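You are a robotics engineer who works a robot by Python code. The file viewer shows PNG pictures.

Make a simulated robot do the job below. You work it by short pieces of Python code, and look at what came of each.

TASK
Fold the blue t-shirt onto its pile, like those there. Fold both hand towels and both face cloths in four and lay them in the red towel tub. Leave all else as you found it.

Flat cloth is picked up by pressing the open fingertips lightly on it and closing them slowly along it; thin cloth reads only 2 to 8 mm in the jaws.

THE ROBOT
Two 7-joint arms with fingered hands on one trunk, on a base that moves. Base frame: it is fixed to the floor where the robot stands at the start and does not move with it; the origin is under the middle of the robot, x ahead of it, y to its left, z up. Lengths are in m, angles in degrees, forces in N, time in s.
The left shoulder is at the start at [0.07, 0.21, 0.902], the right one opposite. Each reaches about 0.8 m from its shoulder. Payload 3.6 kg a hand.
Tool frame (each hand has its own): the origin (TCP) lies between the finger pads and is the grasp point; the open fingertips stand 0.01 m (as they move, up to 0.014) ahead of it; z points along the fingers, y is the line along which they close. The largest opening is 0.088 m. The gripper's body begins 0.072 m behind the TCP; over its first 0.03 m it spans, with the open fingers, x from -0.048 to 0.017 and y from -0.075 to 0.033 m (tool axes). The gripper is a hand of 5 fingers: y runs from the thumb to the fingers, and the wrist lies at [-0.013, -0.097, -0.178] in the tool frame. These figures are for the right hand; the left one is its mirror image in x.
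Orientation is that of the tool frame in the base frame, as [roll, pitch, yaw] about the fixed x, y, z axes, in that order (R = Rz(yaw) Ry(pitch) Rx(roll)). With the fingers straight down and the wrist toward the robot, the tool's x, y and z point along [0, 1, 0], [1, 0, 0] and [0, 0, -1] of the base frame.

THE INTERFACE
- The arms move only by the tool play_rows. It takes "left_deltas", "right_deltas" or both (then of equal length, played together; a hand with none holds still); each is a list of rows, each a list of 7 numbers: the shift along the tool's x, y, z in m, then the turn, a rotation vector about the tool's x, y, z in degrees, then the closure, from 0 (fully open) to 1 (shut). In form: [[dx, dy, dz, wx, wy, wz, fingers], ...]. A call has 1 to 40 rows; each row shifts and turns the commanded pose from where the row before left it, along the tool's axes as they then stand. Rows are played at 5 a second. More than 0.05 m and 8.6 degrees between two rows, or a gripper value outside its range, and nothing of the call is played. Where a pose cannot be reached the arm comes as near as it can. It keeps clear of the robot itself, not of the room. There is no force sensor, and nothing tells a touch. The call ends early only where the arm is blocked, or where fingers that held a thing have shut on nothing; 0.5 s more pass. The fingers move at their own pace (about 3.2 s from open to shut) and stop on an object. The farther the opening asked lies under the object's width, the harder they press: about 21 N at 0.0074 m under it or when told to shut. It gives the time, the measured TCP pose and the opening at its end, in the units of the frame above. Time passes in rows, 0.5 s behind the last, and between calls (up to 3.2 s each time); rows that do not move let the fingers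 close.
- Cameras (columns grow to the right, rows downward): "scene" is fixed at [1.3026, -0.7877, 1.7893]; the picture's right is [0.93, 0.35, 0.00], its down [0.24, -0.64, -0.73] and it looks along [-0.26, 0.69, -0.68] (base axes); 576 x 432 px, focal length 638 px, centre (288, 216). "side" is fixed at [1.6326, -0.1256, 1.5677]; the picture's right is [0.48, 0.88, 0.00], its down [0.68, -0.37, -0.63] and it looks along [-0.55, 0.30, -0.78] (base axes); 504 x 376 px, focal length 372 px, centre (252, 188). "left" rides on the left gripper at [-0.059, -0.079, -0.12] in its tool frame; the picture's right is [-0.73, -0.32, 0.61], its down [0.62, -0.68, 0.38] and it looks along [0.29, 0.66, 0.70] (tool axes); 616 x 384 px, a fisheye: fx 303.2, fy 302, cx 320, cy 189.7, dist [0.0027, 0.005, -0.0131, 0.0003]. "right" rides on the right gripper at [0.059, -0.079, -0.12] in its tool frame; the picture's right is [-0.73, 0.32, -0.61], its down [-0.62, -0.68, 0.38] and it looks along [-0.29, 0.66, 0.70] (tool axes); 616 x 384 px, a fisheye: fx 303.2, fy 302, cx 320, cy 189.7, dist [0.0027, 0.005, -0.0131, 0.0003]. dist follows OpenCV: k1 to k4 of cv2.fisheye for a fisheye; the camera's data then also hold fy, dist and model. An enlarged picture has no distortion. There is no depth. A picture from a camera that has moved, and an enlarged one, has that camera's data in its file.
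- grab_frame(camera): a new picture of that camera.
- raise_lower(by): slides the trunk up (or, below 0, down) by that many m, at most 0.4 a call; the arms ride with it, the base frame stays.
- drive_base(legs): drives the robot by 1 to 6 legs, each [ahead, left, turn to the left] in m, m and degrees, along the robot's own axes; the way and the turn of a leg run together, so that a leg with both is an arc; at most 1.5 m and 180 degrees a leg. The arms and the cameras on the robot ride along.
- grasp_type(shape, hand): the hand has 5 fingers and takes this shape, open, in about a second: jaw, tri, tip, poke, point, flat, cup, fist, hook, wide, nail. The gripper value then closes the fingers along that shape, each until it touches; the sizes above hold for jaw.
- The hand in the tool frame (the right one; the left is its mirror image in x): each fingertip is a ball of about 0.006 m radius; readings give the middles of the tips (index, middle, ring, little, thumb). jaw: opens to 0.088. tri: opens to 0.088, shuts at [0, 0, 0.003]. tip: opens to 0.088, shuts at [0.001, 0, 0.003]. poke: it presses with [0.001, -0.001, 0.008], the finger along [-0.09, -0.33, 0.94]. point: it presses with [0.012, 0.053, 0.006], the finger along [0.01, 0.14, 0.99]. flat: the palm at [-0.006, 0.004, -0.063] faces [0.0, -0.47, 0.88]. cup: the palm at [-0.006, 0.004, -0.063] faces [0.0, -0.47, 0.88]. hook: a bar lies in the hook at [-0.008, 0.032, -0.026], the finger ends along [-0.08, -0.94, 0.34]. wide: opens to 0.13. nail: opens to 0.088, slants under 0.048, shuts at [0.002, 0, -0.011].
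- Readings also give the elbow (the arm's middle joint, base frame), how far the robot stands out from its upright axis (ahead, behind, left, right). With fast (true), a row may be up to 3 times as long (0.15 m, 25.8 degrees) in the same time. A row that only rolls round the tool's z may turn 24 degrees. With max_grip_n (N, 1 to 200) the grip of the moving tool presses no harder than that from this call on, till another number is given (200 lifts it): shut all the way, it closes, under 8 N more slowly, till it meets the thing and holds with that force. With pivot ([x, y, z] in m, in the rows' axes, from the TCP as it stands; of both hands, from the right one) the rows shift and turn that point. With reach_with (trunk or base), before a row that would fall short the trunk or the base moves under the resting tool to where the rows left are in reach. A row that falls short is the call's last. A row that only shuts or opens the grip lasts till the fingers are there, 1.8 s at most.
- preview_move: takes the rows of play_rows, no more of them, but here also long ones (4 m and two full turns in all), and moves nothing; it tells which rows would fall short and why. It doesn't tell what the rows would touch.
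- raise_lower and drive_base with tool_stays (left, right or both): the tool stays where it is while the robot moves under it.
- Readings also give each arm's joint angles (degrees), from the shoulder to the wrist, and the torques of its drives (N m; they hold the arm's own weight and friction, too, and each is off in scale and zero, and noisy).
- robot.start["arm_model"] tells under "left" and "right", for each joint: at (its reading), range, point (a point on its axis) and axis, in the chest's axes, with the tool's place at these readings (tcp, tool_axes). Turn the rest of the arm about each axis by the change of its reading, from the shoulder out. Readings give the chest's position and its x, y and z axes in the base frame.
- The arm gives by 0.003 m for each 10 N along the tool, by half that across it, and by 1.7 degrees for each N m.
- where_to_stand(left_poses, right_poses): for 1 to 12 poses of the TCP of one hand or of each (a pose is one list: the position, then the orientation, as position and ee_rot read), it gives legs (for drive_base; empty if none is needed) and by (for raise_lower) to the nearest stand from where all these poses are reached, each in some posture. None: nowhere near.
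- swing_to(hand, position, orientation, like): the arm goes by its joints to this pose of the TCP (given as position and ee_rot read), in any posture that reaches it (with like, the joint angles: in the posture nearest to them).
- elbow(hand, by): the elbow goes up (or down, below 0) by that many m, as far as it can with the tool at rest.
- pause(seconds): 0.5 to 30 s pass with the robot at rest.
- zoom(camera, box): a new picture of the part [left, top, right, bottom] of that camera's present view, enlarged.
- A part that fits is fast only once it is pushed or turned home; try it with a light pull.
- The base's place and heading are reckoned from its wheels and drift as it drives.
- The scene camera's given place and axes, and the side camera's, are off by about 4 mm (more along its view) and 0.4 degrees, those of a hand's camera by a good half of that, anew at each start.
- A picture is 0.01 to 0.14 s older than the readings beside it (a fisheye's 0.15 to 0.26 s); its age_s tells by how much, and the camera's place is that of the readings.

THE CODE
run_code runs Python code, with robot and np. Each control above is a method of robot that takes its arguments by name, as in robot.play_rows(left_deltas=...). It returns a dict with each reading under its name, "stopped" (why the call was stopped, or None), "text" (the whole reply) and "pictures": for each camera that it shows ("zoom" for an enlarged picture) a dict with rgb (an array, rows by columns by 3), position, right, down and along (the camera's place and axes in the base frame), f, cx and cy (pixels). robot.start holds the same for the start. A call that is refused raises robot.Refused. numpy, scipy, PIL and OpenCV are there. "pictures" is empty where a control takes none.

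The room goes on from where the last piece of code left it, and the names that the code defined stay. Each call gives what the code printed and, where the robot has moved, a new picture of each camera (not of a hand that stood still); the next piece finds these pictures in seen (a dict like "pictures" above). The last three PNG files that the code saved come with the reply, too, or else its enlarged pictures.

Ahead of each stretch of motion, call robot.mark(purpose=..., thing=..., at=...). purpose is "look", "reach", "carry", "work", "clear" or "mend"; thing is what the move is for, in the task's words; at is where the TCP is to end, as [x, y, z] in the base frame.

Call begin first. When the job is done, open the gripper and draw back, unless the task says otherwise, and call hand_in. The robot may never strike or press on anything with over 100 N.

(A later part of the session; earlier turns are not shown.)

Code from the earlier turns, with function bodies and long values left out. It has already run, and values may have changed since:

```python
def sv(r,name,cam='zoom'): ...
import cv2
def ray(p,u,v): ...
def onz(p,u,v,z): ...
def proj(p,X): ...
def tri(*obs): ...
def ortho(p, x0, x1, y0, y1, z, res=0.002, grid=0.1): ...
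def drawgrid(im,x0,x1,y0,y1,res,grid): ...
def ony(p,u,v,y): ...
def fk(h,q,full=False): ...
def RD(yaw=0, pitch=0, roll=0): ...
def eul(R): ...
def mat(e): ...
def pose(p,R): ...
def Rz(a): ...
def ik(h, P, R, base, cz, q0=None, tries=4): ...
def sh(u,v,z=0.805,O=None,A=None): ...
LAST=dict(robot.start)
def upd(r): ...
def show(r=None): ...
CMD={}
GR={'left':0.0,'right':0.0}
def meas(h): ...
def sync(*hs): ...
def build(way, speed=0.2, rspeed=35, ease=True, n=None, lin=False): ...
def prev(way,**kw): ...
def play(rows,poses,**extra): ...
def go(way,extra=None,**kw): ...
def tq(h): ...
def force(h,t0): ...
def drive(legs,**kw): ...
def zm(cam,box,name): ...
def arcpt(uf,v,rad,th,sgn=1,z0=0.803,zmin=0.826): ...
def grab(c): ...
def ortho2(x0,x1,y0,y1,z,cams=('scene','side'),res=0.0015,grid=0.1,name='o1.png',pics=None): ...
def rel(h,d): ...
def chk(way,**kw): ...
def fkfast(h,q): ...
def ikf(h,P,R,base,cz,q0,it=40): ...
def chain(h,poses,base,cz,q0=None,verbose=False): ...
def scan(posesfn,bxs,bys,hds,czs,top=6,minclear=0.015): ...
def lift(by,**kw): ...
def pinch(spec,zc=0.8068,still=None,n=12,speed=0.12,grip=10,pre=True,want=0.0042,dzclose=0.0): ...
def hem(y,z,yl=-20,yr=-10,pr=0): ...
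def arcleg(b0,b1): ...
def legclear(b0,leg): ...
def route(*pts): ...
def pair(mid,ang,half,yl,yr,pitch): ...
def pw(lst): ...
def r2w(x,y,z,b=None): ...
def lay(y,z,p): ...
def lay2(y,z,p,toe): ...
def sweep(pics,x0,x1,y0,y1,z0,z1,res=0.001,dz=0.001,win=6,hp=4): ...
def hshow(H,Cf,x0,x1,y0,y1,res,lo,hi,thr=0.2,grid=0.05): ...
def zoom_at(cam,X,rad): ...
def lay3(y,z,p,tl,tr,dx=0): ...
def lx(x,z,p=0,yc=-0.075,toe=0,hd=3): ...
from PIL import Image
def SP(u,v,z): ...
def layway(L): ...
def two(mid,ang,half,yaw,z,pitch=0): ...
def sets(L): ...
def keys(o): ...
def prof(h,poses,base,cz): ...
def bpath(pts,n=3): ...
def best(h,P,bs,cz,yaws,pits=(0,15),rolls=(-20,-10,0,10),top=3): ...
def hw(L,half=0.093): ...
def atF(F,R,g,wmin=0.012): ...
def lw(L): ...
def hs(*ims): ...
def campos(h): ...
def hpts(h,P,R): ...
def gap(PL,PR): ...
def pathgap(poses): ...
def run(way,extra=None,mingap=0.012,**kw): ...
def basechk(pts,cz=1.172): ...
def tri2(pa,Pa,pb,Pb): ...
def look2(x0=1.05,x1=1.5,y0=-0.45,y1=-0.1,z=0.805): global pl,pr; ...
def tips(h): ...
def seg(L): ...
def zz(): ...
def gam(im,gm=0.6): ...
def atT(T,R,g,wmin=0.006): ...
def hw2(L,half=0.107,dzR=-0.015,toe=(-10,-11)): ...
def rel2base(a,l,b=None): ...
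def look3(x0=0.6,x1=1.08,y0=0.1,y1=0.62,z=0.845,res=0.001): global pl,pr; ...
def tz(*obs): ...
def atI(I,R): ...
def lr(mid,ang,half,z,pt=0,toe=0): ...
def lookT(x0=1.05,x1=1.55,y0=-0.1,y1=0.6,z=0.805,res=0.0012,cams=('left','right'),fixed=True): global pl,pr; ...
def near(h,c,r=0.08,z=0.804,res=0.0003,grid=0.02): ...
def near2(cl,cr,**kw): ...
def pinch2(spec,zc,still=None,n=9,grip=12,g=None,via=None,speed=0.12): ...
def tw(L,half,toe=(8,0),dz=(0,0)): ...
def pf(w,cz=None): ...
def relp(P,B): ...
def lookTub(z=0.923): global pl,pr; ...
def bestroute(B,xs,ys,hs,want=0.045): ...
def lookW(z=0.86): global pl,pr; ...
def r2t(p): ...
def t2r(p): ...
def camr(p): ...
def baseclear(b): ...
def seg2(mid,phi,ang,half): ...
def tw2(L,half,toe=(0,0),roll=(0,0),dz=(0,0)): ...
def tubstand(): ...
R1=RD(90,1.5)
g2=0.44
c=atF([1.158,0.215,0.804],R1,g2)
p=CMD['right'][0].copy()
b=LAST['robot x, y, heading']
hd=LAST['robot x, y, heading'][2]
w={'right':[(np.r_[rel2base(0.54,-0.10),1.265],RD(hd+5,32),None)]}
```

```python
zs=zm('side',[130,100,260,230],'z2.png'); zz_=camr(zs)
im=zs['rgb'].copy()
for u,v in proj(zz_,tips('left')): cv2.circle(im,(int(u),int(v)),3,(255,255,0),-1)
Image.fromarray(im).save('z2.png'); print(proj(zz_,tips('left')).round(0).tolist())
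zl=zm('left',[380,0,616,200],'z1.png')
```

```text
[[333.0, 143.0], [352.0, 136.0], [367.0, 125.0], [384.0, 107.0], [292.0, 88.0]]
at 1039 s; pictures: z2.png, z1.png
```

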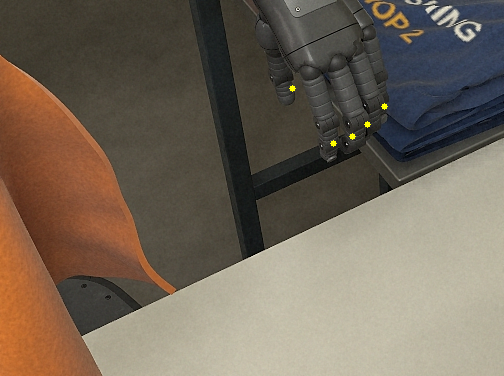

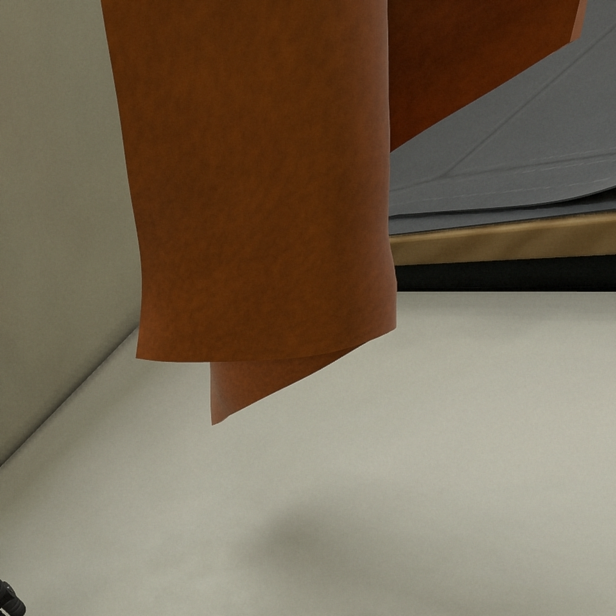

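```python
Q,e_=tri((zl,136,358),(camr(zs),179,281)); print('Q',Q,e_)
print('fold',tz((zl,396,328),(camr(zs),66+4,278-10)))
print(meas('right')[0])
for uv in [(210,362),(320,355)]:
    print([np.round(onz(zl,*uv,z),3) for z in (Q[2],Q[2]-0.015,Q[2]-0.03)])
b=LAST['robot x, y, heading']; P=meas('right')[0]
for th in (25,35,45):
    print(th,[prof('right',[(P,RD(19+th,pt))],b,1.171)[0] for pt in (25,32,42)])
```

```text
Q [ 1.24   -0.1156  1.0614] [0.0026, 0.0026]
fold (array([ 1.1644, -0.1681,  1.032 ]), [0.0036, 0.0036])
[ 1.2421 -0.1933  1.2651]
[array([ 1.191, -0.119,  1.061]), array([ 1.211, -0.132,  1.046]), array([ 1.23 , -0.146,  1.031])]
[array([ 1.151, -0.128,  1.061]), array([ 1.165, -0.143,  1.046]), array([ 1.179, -0.158,  1.031])]
25 [31, 30, 24]
35 [14, 19, 29]
45 [-3, 0, 1]
at 1039 s; pictures: none, as the robot has not moved
```

```python
robot.mark(purpose='reach',thing='orange face cloth',at=[1.2,-0.125,1.08])
P=np.array([1.26,-0.17,1.265]); th=35
Qp=np.r_[P[:2]+Rz(th)[:2,:2]@np.array([-0.002,0.078]),1.061]
RLg=RD(-28,0,-62)
pre=Qp+[0,0,0.022]-0.075*RLg[:,2]; print(Qp,pre)
w={'right':[(P,RD(19+th,38),None)],'left':[(pre,RLg,0.5)]}
pf(w)
run(w,speed=0.12,rspeed=22)
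robot.pause(seconds=1.0)
zl=zm('left',[280,130,520,370],'z1.png'); zs=zm('side',[110,130,260,280],'z2.png')
print(proj(camr(zs),tips('left')).round(0).tolist())
```

```text
[ 1.2136 -0.1073  1.061 ] [ 1.2447 -0.0488  1.1182]
{'right': [27], 'left': [12]}
t 1044.2 err mm {'right': [-0.3, -0.6, -0.2], 'left': [-0.2, 0.5, 0.6]} w 0.0445 0.007
[[291.0, 104.0], [302.0, 116.0], [316.0, 127.0], [342.0, 132.0], [294.0, 46.0]]
at 1046 s; pictures: scene, right, left, side, z1.png, z2.png
```

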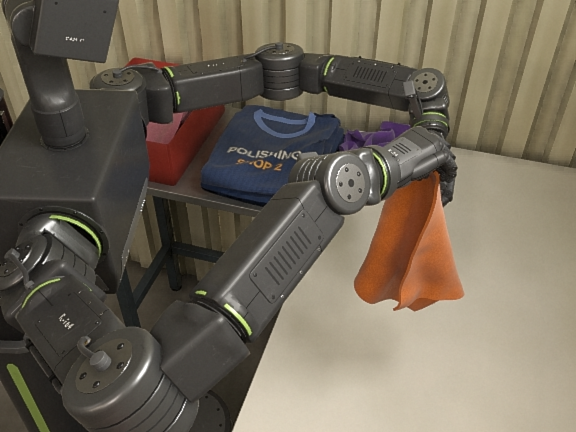

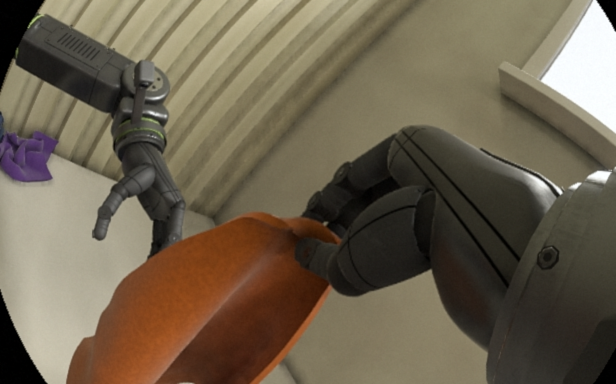

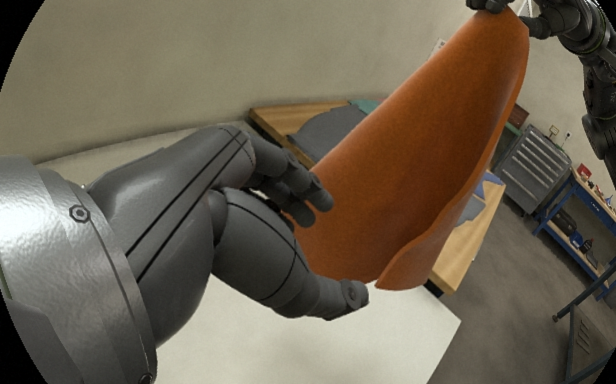

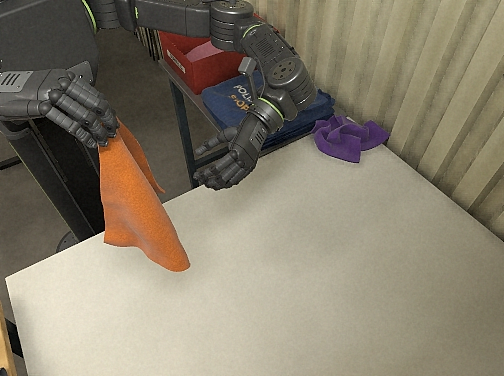

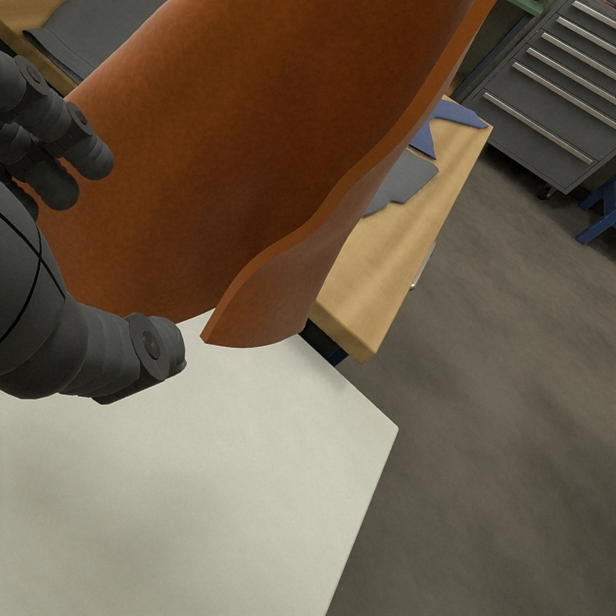

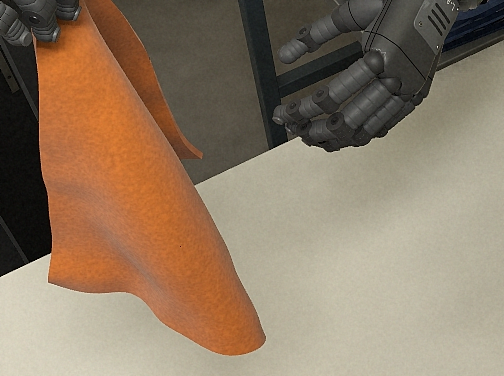

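```python
pl=grab('left'); pr=grab('right'); ps=grab('side'); pc=grab('scene')
Image.fromarray(np.hstack([gam(pl['rgb']),gam(pr['rgb'])])).save('a.png')
Image.fromarray(ps['rgb']).resize((1008,752),Image.LANCZOS).save('b.png')
Image.fromarray(pc['rgb']).resize((1152,864),Image.LANCZOS).save('c.png')
print(meas('left'),meas('right'),GR)
```

```text
(array([ 1.2445, -0.0483,  1.1188]), array([[ 0.2211,  0.8842, -0.4115],
       [ 0.4124, -0.4671, -0.7821],
       [-0.8838,  0.0033, -0.4679]])) (array([ 1.2597, -0.1706,  1.2648]), array([[-0.808 ,  0.4649,  0.3619],
       [ 0.5892,  0.6376,  0.4963],
       [ 0.    ,  0.6143, -0.7891]])) {'left': 0.5, 'right': 1.0}
at 1046 s; pictures: a.png, b.png, c.png
```

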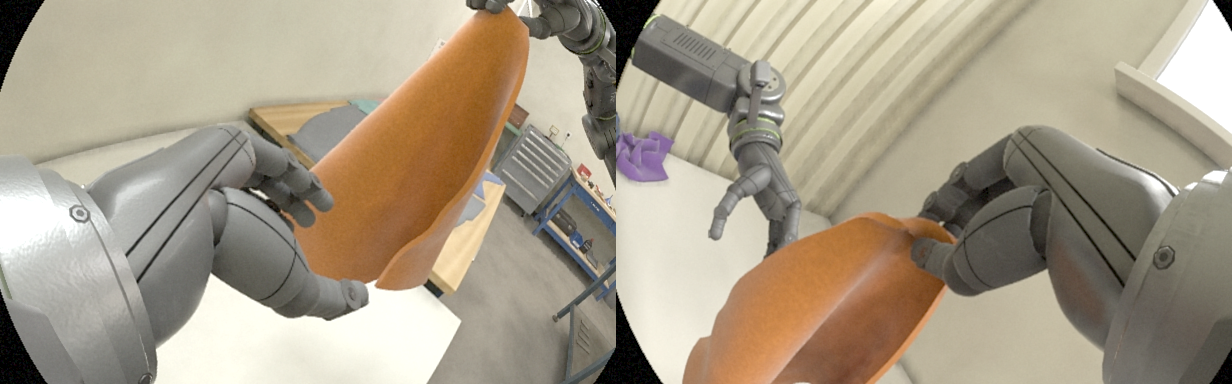

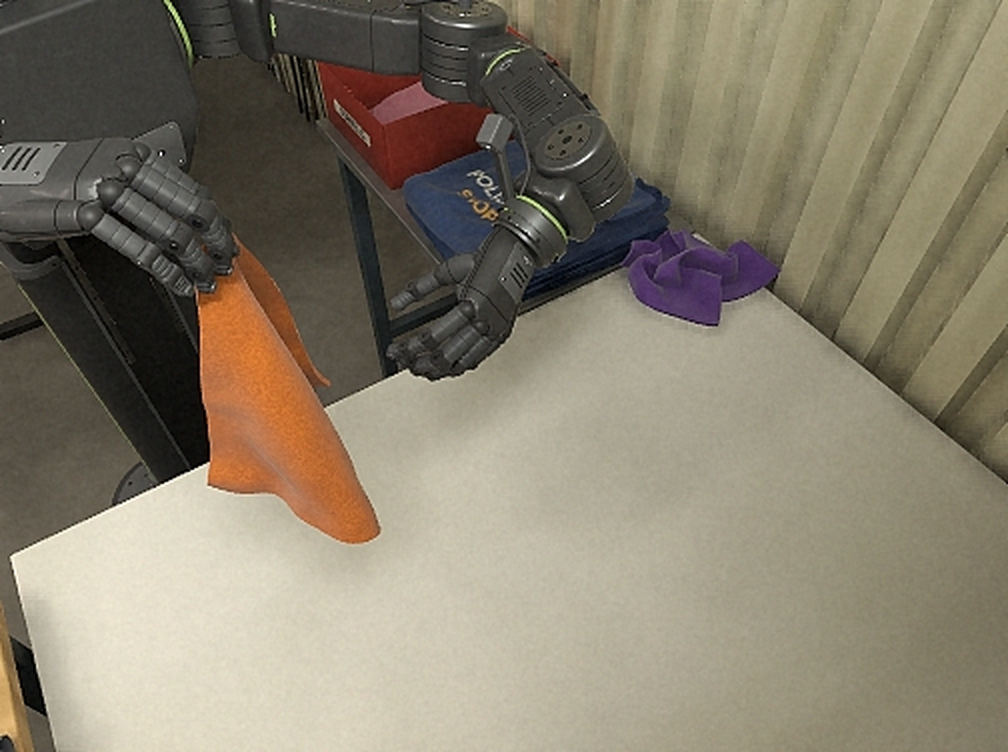

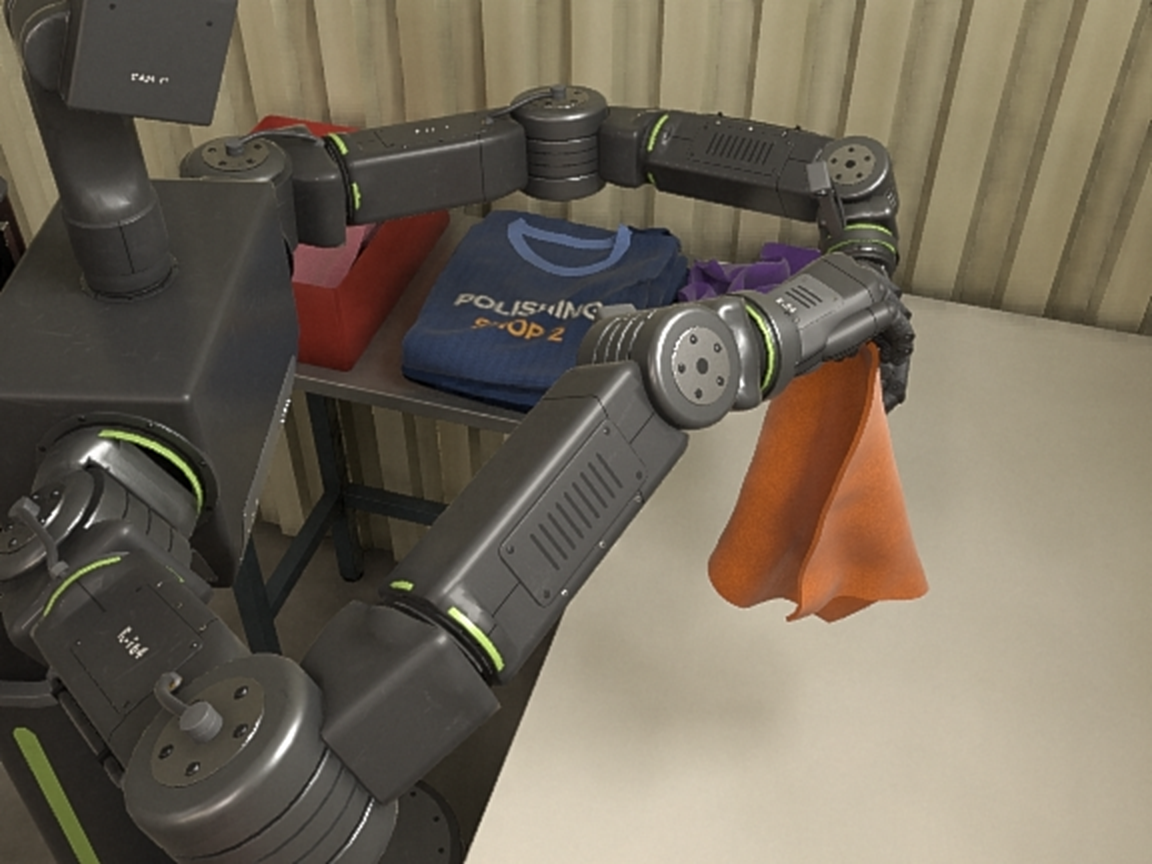

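```python
zl=robot.zoom(camera='left',box=[300,170,500,370])['pictures']['zoom']
zs=robot.zoom(camera='side',box=[110,130,230,250])['pictures']['zoom']
zr=robot.zoom(camera='right',box=[0,150,230,380])['pictures']['zoom']
print(zl['rgb'].shape,zs['rgb'].shape,zr['rgb'].shape)
Image.fromarray(gam(zl['rgb'])).save('a.png'); Image.fromarray(zs['rgb']).save('b.png'); Image.fromarray(gam(zr['rgb'])).save('c.png')
print(tips('left'),tips('right'))
print(proj(camr(zs),tips('left')), proj(zl,tips('left')))
```

```text
(616, 616, 3) (376, 504, 3) (616, 616, 3)
[[ 1.2665 -0.0657  1.1214]
 [ 1.2699 -0.0607  1.1098]
 [ 1.2741 -0.0536  1.0983]
 [ 1.2831 -0.0395  1.0925]
 [ 1.2176 -0.0368  1.1174]] [[ 1.2603 -0.1594  1.2682]
 [ 1.2733 -0.1677  1.2683]
 [ 1.2805 -0.1809  1.267 ]
 [ 1.2876 -0.1923  1.2761]
 [ 1.2565 -0.1728  1.2625]]
[[347.4705 129.9555]
 [361.475  144.9203]
 [379.2758 158.6183]
 [411.6856 165.2877]
 [352.1283  57.1716]] [[ 59.6863  92.5396]
 [ 21.2225 122.6228]
 [-23.1253 152.034 ]
 [-93.3679 164.3339]
 [136.6744 316.7312]]
at 1046 s; pictures: a.png, b.png, c.png
```

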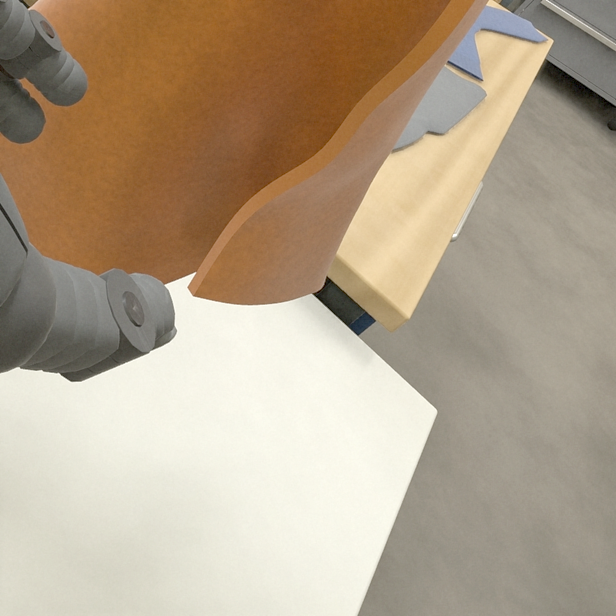

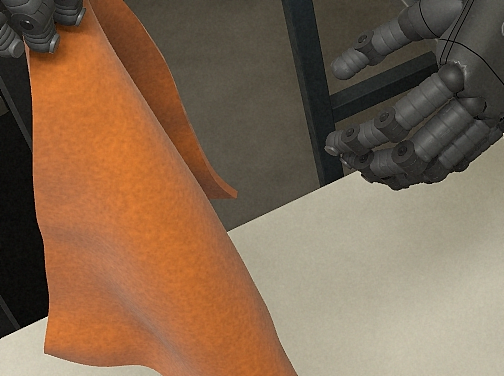

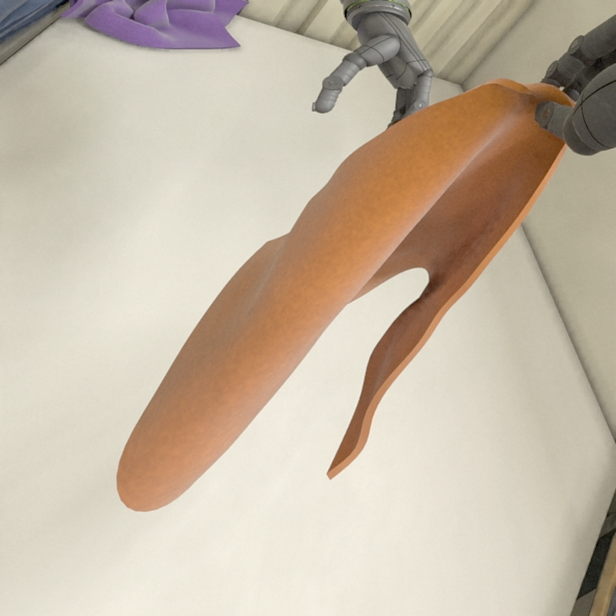

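```python
Q,e=tri((zl,191,291),(camr(zs),246,184)); print(Q,e, np.linalg.norm(Q-meas('right')[0]))
# edge points: intersect side-edge polyline with left-edge polyline
from scipy.interpolate import interp1d
def poly(P,n=80):
    P=np.array(P,float); s=np.r_[0,np.cumsum(np.linalg.norm(np.diff(P,axis=0),axis=1))]; return interp1d(s,P,axis=0)(np.linspace(0,s[-1],n))
Ls=poly([(237,195),(222,180),(205,160),(190,125),(175,85),(150,40),(125,0)])+[9,-11]
for u,v in [(215,252),(240,220),(275,190),(320,165),(360,112),(420,50)]:
    best=min([(sum(tri((zl,u,v),(camr(zs),*s))[1]),tuple(s)) for s in Ls]); X,e=tri((zl,u,v),(camr(zs),*best[1])); print((u,v),np.round(X,3),e,np.round(best[1]))
```

```text
[ 1.2156 -0.1117  1.0571] [0.0009, 0.0009] 0.2203872123004169
(215, 252) [ 1.217 -0.116  1.072] [0.0003, 0.0003] [234. 172.]
(240, 220) [ 1.218 -0.12   1.086] [0.0001, 0.0001] [222. 159.]
(275, 190) [ 1.216 -0.123  1.101] [0.0003, 0.0003] [210. 140.]
(320, 165) [ 1.211 -0.124  1.117] [0.0001, 0.0001] [200. 116.]
(360, 112) [ 1.213 -0.125  1.137] [0.0, 0.0] [191.  92.]
(420, 50) [ 1.212 -0.127  1.159] [0.0001, 0.0001] [177.  61.]
at 1046 s; pictures: none, as the robot has not moved
```

```python
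Ls=poly([(237,195),(225,199),(213,199),(190,200)])+[9,-11]
for u,v in [(215,300),(240,303),(270,302)]:
    best=min([(sum(tri((zl,u,v),(camr(zs),*s))[1]),tuple(s)) for s in Ls]); X,e=tri((zl,u,v),(camr(zs),*best[1])); print((u,v),np.round(X,3),e,np.round(best[1]))
R=RD(-22,0,-62); c=np.array([1.210,-0.138,1.079])
robot.mark(purpose='reach',thing='orange face cloth, second corner',at=c.tolist())
w={'left':[(c-0.05*R[:,2],R,0.52),(c,R,0.55)]}
pf(w); run(w,speed=0.1)
zl=robot.zoom(camera='left',box=[250,140,450,340])['pictures']['zoom']; zs=robot.zoom(camera='side',box=[110,130,230,250])['pictures']['zoom']
Image.fromarray(gam(zl['rgb'])).save('a.png'); Image.fromarray(zs['rgb']).save('b.png')
```

```text
(215, 300) [ 1.208 -0.123  1.052] [0.0001, 0.0001] [223. 188.]
(240, 303) [ 1.201 -0.131  1.05 ] [0.0, 0.0] [204. 189.]
(270, 302) [ 1.197 -0.136  1.053] [0.0038, 0.0038] [199. 189.]
{'left': [28, 35]}
t 1047.8 err mm {'left': [-0.5, 0.4, 0.7]} w 0.0402 0.007
at 1048 s; pictures: scene, left, side, a.png, b.png
```

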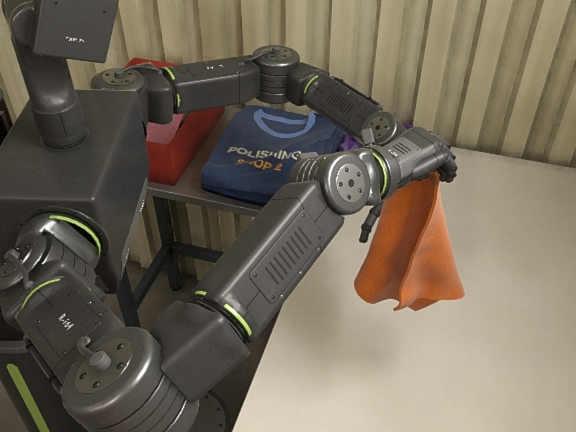

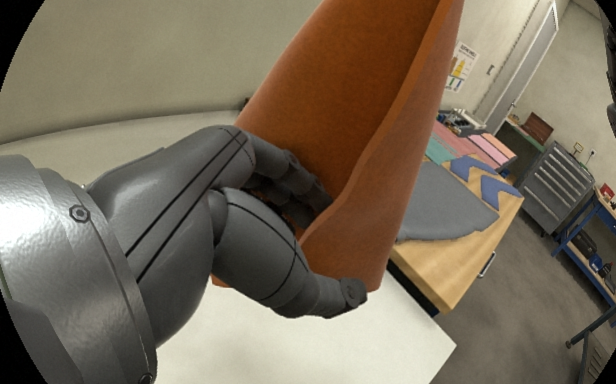

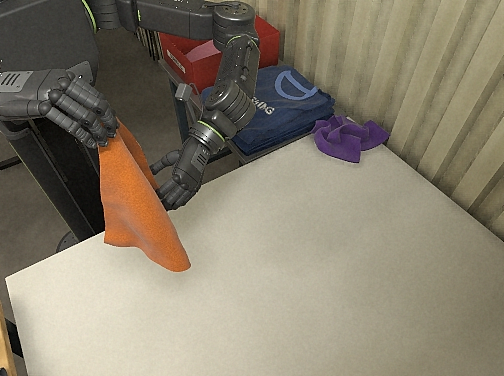

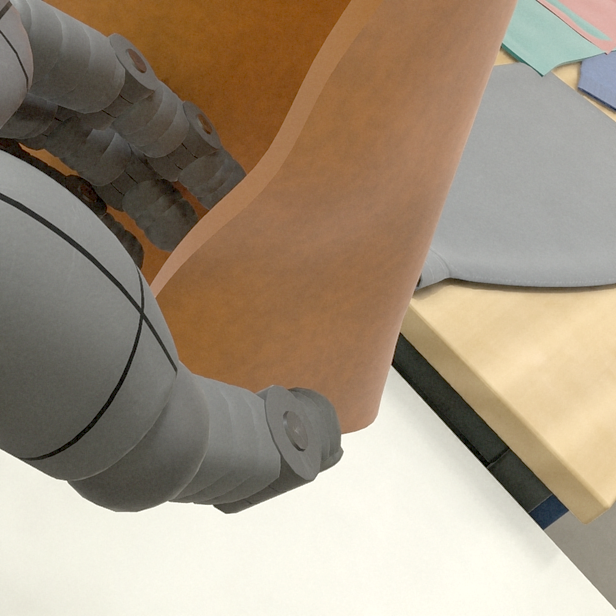

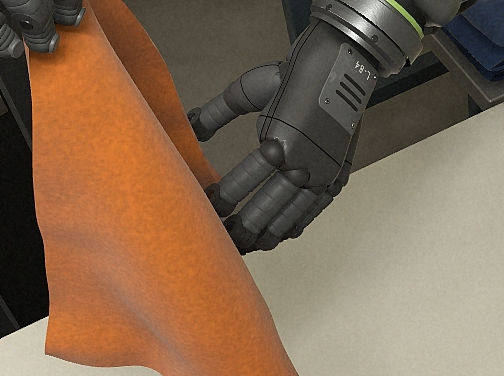

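```python
c2=c-0.004*R[:,1]
robot.mark(purpose='reach',thing='orange face cloth, second corner',at=c2.tolist())
go({'left':[(c2,None,1.0)]},n=8,ease=False,extra={'max_grip_n':12})
zz(); show()
print(np.linalg.norm(meas('left')[0]-meas('right')[0]))
```

```text
t 1051.8 err mm {'left': [-0.2, 0.8, 0.9]} w 0.0078 0.007
left [1.2061, -0.1357, 1.0799] [179.8, 62.0, 67.7] w 0.0078 q [82.9, 36.0, -83.1, 89.1, 135.1, -40.4, 15.4] elb [0.928, 0.211, 1.143]
right [1.26, -0.1701, 1.2651] [142.1, 0.0, 143.9] w 0.007 q [123.1, 52.3, -98.7, 108.7, -99.6, 30.4, -145.0] elb [1.0401, -0.589, 1.284]
base [0.6935, -0.2262, 14.0] chest [0.6969, -0.2258, 1.1723] t 1051.8 stopped None
0.19592756314515816
at 1052 s; pictures: scene, left, side, z2.png
```

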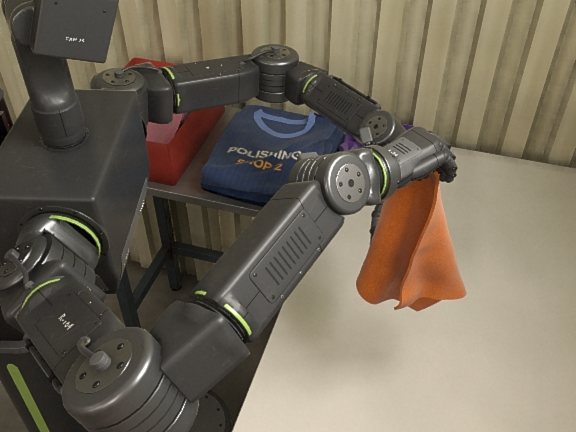

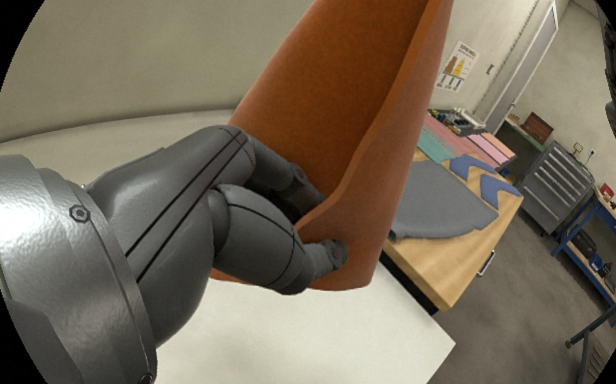

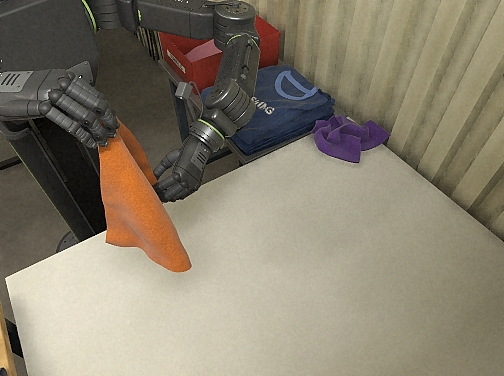

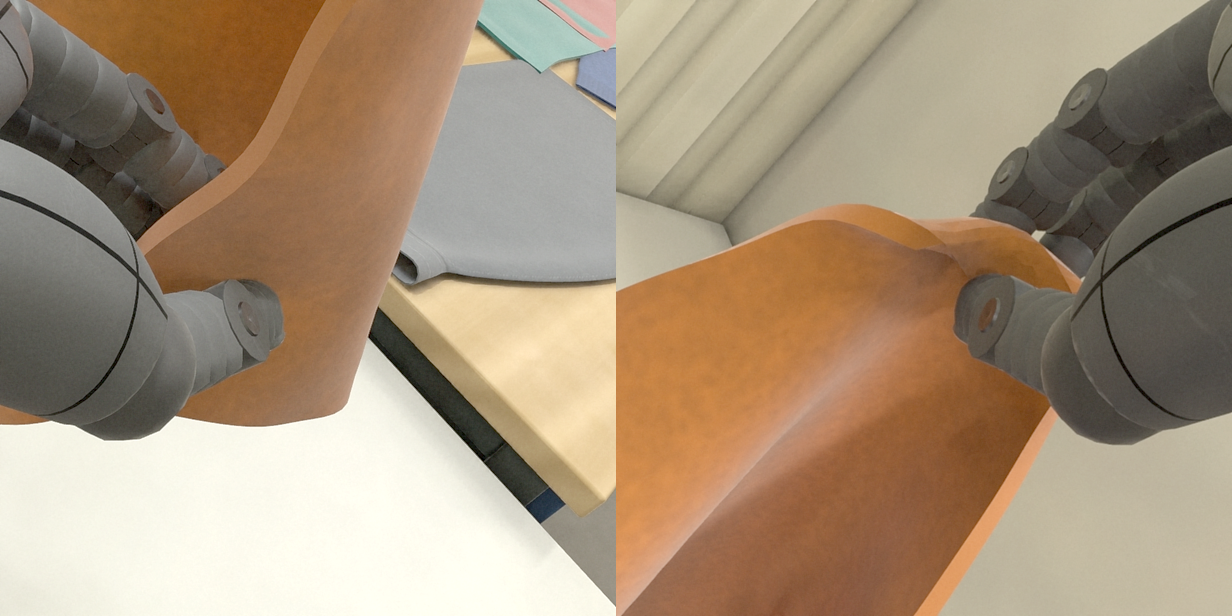

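```python
for k in ['ang','half','L','mid','phi','u','m0']:
    if k in globals(): print(k,globals()[k])
b=LAST['robot x, y, heading']
for rl,rr in [(0,15),(-10,15),(-15,15),(-20,20)]:
    for pt in (12,-16,-26):
        T=tw2([(rel2base(0.55,0),20,0.9,pt)],0.094,roll=(rl,rr))
        print(rl,rr,pt,round(float(gap(T['left'][0][:2],T['right'][0][:2])),3))
for ang_ in (14,24,34):
    for lat in (0,0.06):
        u=Rz(ang_)[:2,0]; m=rel2base(0.43,lat)
        w=tw2([(m+0.23*u,ang_,1.04,12),(m+0.15*u,ang_,0.93,0),(m,ang_,0.825,-16),(m+0.09*u,ang_,0.90,-20),(m+0.18*u,ang_,0.828,-24)],0.094,roll=(-10,15))
        print(ang_,lat,np.round(m,3),end=' '); pf(w)
        print('   ridge',prof('left',[(np.r_[m+0.16*u,0.81],RD(ang_-90))],b,1.17))
```

```text
ang 6
L [((0.52, 0.12, 1.13), array([[-0.9976, -0.0698,  0.    ],
       [-0.0698,  0.9976,  0.    ],
       [ 0.    ,  0.    , -1.    ]])), ((0.52, 0.115, 1.04), array([[-0.9976, -0.0691,  0.0097],
       [-0.0698,  0.9879, -0.1388],
       [ 0.    , -0.1392, -0.9903]])), ((0.51, 0.24, 1.0), array([[-0.9976, -0.0695,  0.0061],
       [-0.0698,  0.9938, -0.0869],
       [ 0.    , -0.0872, -0.9962]])), ((0.505, 0.36, 0.86), array([[-0.9976, -0.0698,  0.    ],
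       [-0.0698,  0.9976,  0.    ],
       [ 0.    ,  0.    , -1.    ]])), ((0.5, 0.42, 0.835), array([[-0.9976, -0.0698,  0.    ],
       [-0.0698,  0.9976,  0.    ],
       [ 0.    ,  0.    , -1.    ]])), ((0.5, 0.46, 0.84), array([[-0.9976, -0.0674, -0.0181],
       [-0.0698,  0.9636,  0.2582],
       [ 0.    ,  0.2588, -0.9659]]))]
mid (1.335, -0.11, 1.15)
phi 0
u 270
m0 [ 1.335 -0.123]
0 15 12 0.056
0 15 -16 0.056
0 15 -26 0.056
-10 15 12 0.077
-10 15 -16 0.077
-10 15 -26 0.077
-15 15 12 0.088
-15 15 -16 0.088
-15 15 -26 0.088
-20 20 12 0.111
-20 20 -16 0.111
-20 20 -26 0.111
14 0 [ 1.111 -0.122] {'left': [31, 29, 24, 27, 28], 'right': [36, 33, 25, 29, 31]}
   ridge [26]
14 0.06 [ 1.096 -0.064] {'left': [34, 31, 24, 26, 29], 'right': [34, 31, 26, 29, 30]}
   ridge [25]
24 0 [ 1.111 -0.122] {'left': [25, 23, 19, 25, 29], 'right': [42, 38, 31, 30, 21]}
   ridge [34]
24 0.06 [ 1.096 -0.064] {'left': [27, 25, 19, 24, 29], 'right': [40, 37, 30, 30, 19]}
   ridge [32]
34 0 [ 1.111 -0.122] {'left': [19, 18, 15, 22, 28], 'right': [34, 42, 36, 30, 2]}
   ridge [42]
34 0.06 [ 1.096 -0.064] {'left': [20, 19, 16, 21, 29], 'right': [37, 41, 34, 30, -5]}
   ridge [40]
at 1052 s; pictures: none, as the robot has not moved
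```

```python
ang=16; half=0.095; U=Rz(ang)[:2,0]; m=rel2base(0.45,0.04); print(m,m+0.22*U)
w={'left':[],'right':[]}
for mid,phi,a,RL,RR in [((1.265,-0.11,1.155),52,36,RD(-8,2,-44),RD(42,30,5)),((1.30,-0.06,1.12),26,22,RD(5,6,-24),RD(28,20,10)),((*(m+0.22*U),1.08),0,ang,RD(ang,12,-6),RD(ang,12,15))]:
    pL,pR=seg2(mid,phi,a,half); w['left'].append((pL,RL,None)); w['right'].append((pR,RR,None))
pf(w); ok,rows,poses=chk(w,speed=0.16); print(pathgap(poses)); print([round(float(np.linalg.norm(a[0]-b_[0])),3) for a,b_ in zip(poses['left'],poses['right'])])
robot.mark(purpose='work',thing='orange face cloth: spread between the hands',at=w['left'][-1][0].tolist())
run(w,speed=0.16); zz()
```

```text
[ 1.1205 -0.0785] [ 1.3319 -0.0179]
{'left': [44, 39, 29], 'right': [36, 37, 35]}
[0.145, 0.144, 0.144, 0.144, 0.145, 0.147, 0.149, 0.137, 0.123, 0.107, 0.09, 0.077, 0.07]
[0.196, 0.194, 0.192, 0.191, 0.19, 0.189, 0.189, 0.19, 0.19, 0.19, 0.19, 0.19, 0.19]
t 1057.0 err mm {'left': [-0.8, 0.6, 0.1], 'right': [0.8, -0.4, 0.9]} w 0.0074 0.0051
at 1057 s; pictures: scene, right, left, side, z2.png
```

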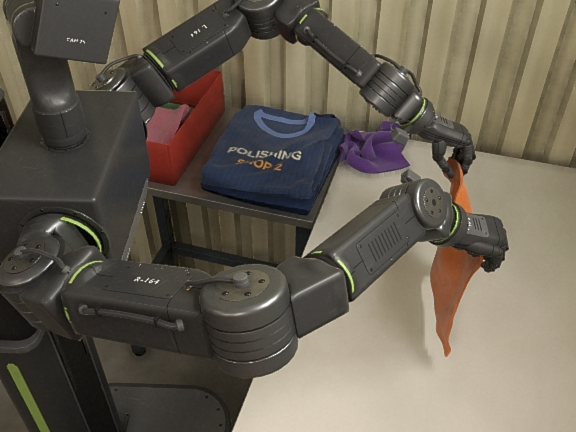

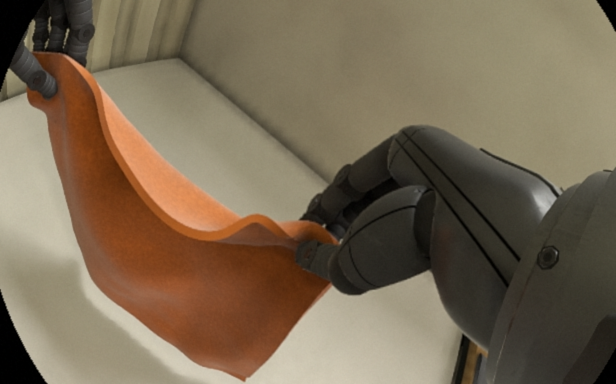

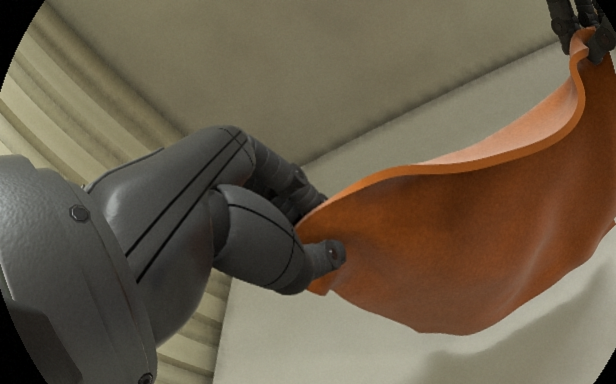

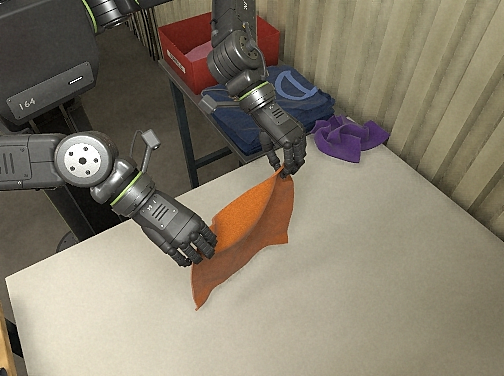

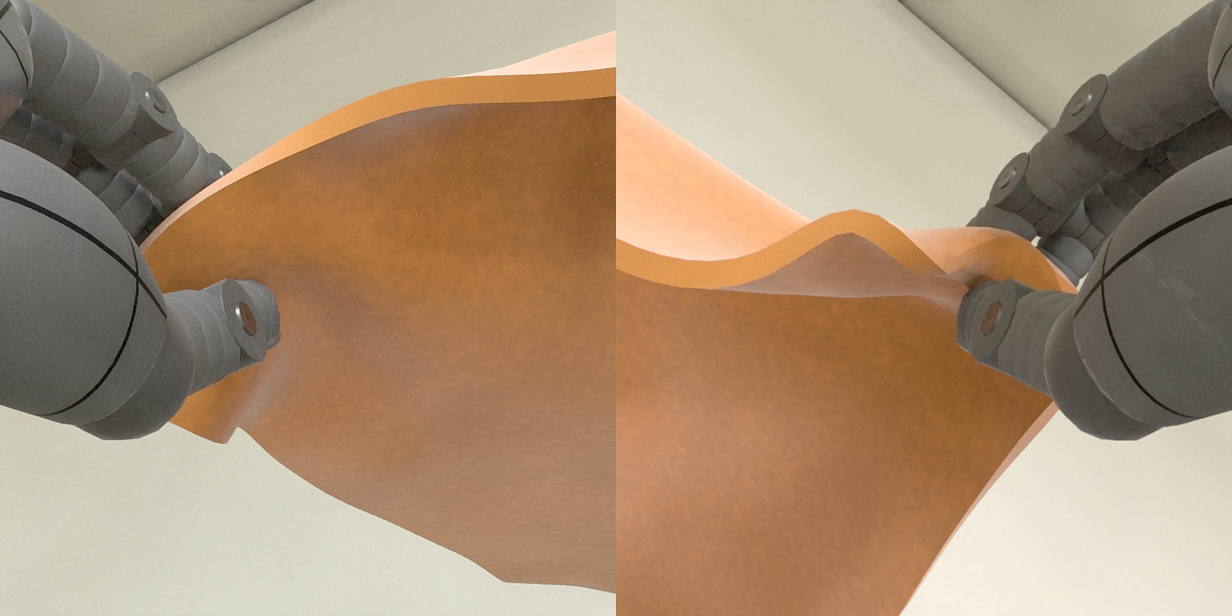

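```python
pl=grab('left'); pr=grab('right'); ps=grab('side'); pc=grab('scene')
Image.fromarray(np.hstack([gam(pl['rgb']),gam(pr['rgb'])])).save('a.png')
zs=robot.zoom(camera='side',box=[160,150,330,320])['pictures']['zoom']; Image.fromarray(zs['rgb']).save('b.png')
print(tz((camr(ps),198,307),(camr(pc),446,356),(pr,245,380)))
print(tz((camr(ps),290,240),(pl,420,331)))
print(tips('left'),tips('right'))
```

```text
(array([ 1.3496, -0.1494,  0.8551]), [0.0027, 0.0045, 0.0021])
(array([1.3248, 0.1027, 0.8424]), [0.0045, 0.0045])
[[1.3137 0.0708 1.0803]
 [1.3109 0.0849 1.0777]
 [1.3043 0.0977 1.0788]
 [1.299  0.1092 1.088 ]
 [1.3009 0.073  1.0783]] [[ 1.3657 -0.1022  1.081 ]
 [ 1.372  -0.1142  1.0773]
 [ 1.3705 -0.1308  1.0756]
 [ 1.3735 -0.1443  1.0831]
 [ 1.3552 -0.1124  1.0793]]
at 1058 s; pictures: a.png, b.png
```

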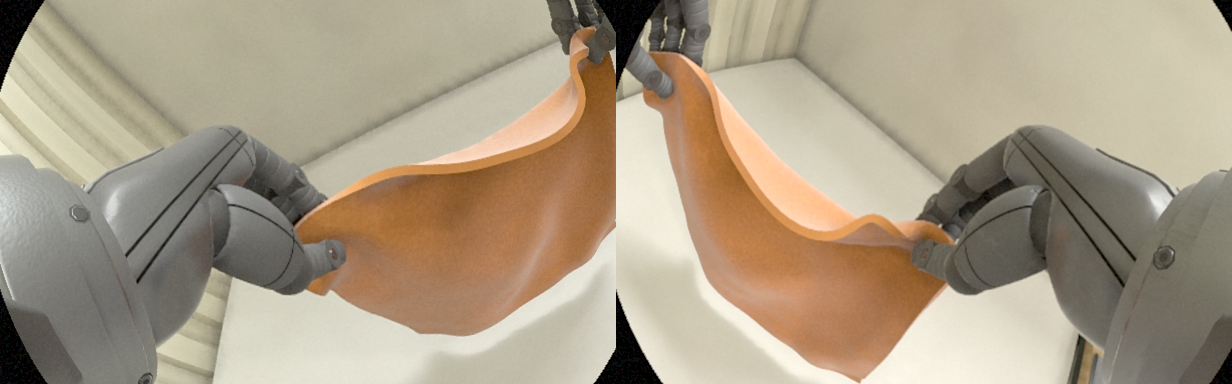

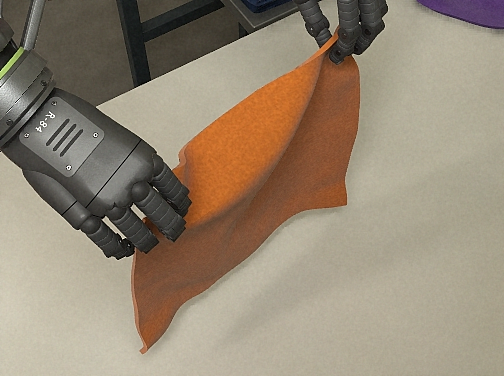

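```python
half=0.103
w=tw2([(m+0.185*U,ang,1.04,10),(m+0.10*U,ang,0.975,2),(m+0.01*U,ang,0.905,-8),(m-0.06*U,ang,0.86,-16)],half,roll=(-6,15))
pf(w)
robot.mark(purpose='work',thing='orange face cloth: lay it flat',at=w['left'][-1][0].tolist())
run(w,speed=0.14)
lookT(1.0,1.4,-0.28,0.16,z=0.803,res=0.0008)
```

```text
{'left': [27, 23, 18, 12], 'right': [34, 29, 23, 16]}
t 1062.3 err mm {'left': [0.4, -0.1, 0.0], 'right': [1.3, -0.9, 0.1]} w 0.0074 0.0051
at 1062 s; pictures: scene, right, left, side, o2.png, o1.png
```

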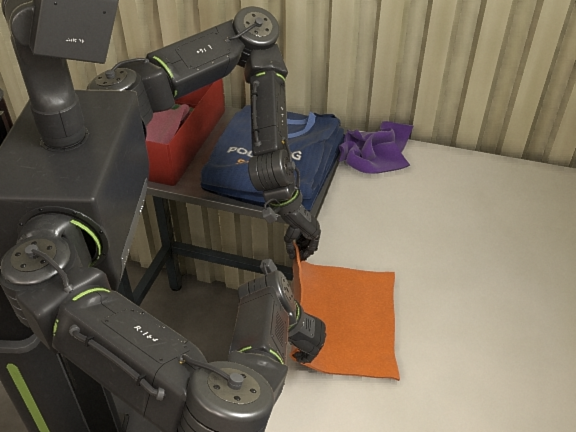

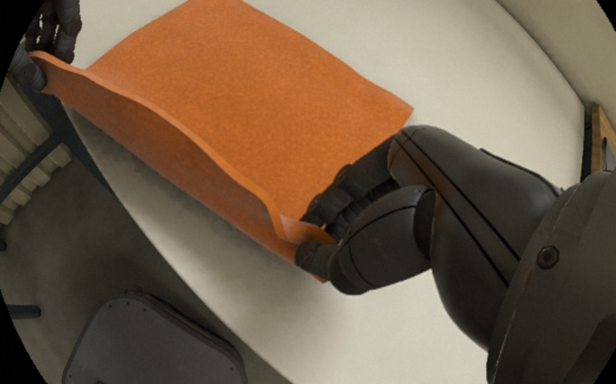

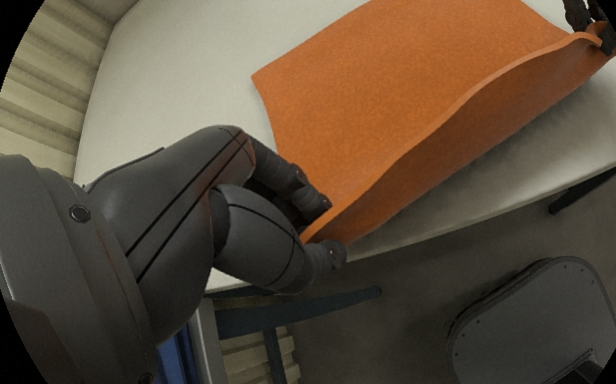

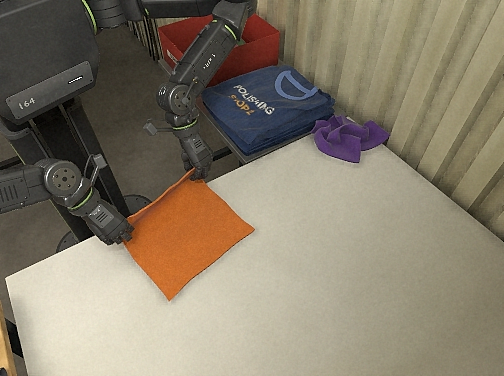

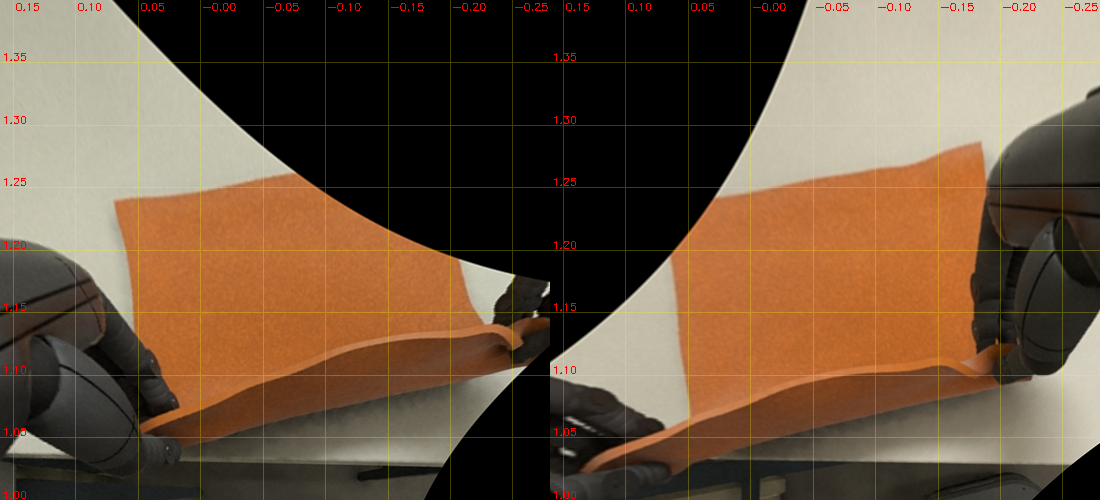

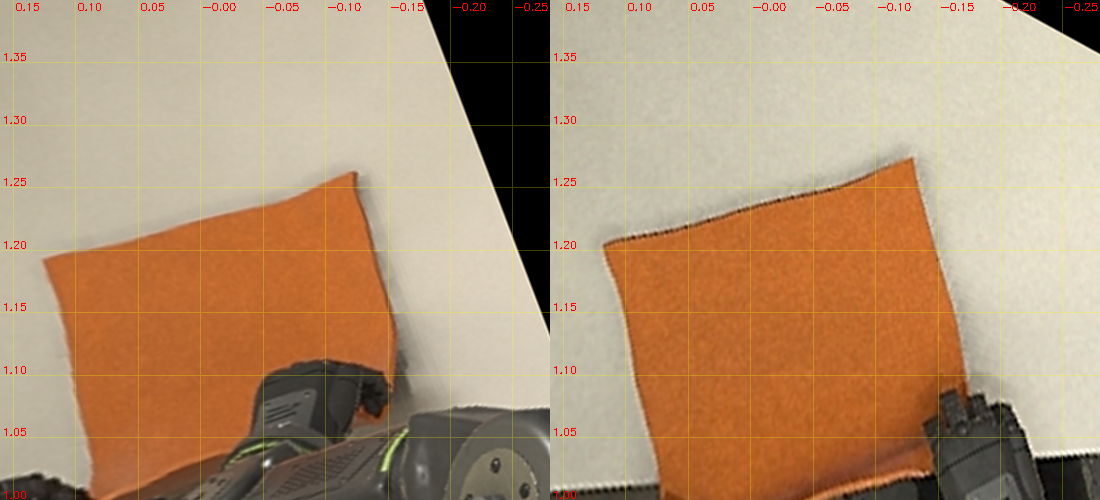

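```python
FL=np.array([1.24,0.069]); FR=np.array([1.286,-0.185]); a2=10.5; U2=Rz(a2)[:2,0]; E=(FL+FR)/2-0.028*U2
w=tw2([(E-0.135*U2,14,0.885,-17),(E-0.085*U2,12,0.89,-19),(E-0.035*U2,a2,0.868,-22),(E,a2,0.828,-24)],0.104,roll=(-4,12))
pf(w)
robot.mark(purpose='work',thing='orange face cloth: fold in half',at=w['left'][-1][0].tolist())
run(w,speed=0.12)
lookT(1.05,1.35,-0.25,0.13,z=0.808,res=0.0007,fixed=False); zz()
```

```text
{'left': [20, 24, 26, 27], 'right': [23, 27, 28, 30]}
t 1065.0 err mm {'left': [0.2, -0.4, 0.7], 'right': [1.3, -0.2, 0.5]} w 0.007 0.0047
at 1065 s; pictures: scene, right, left, side, o2.png, z2.png
```

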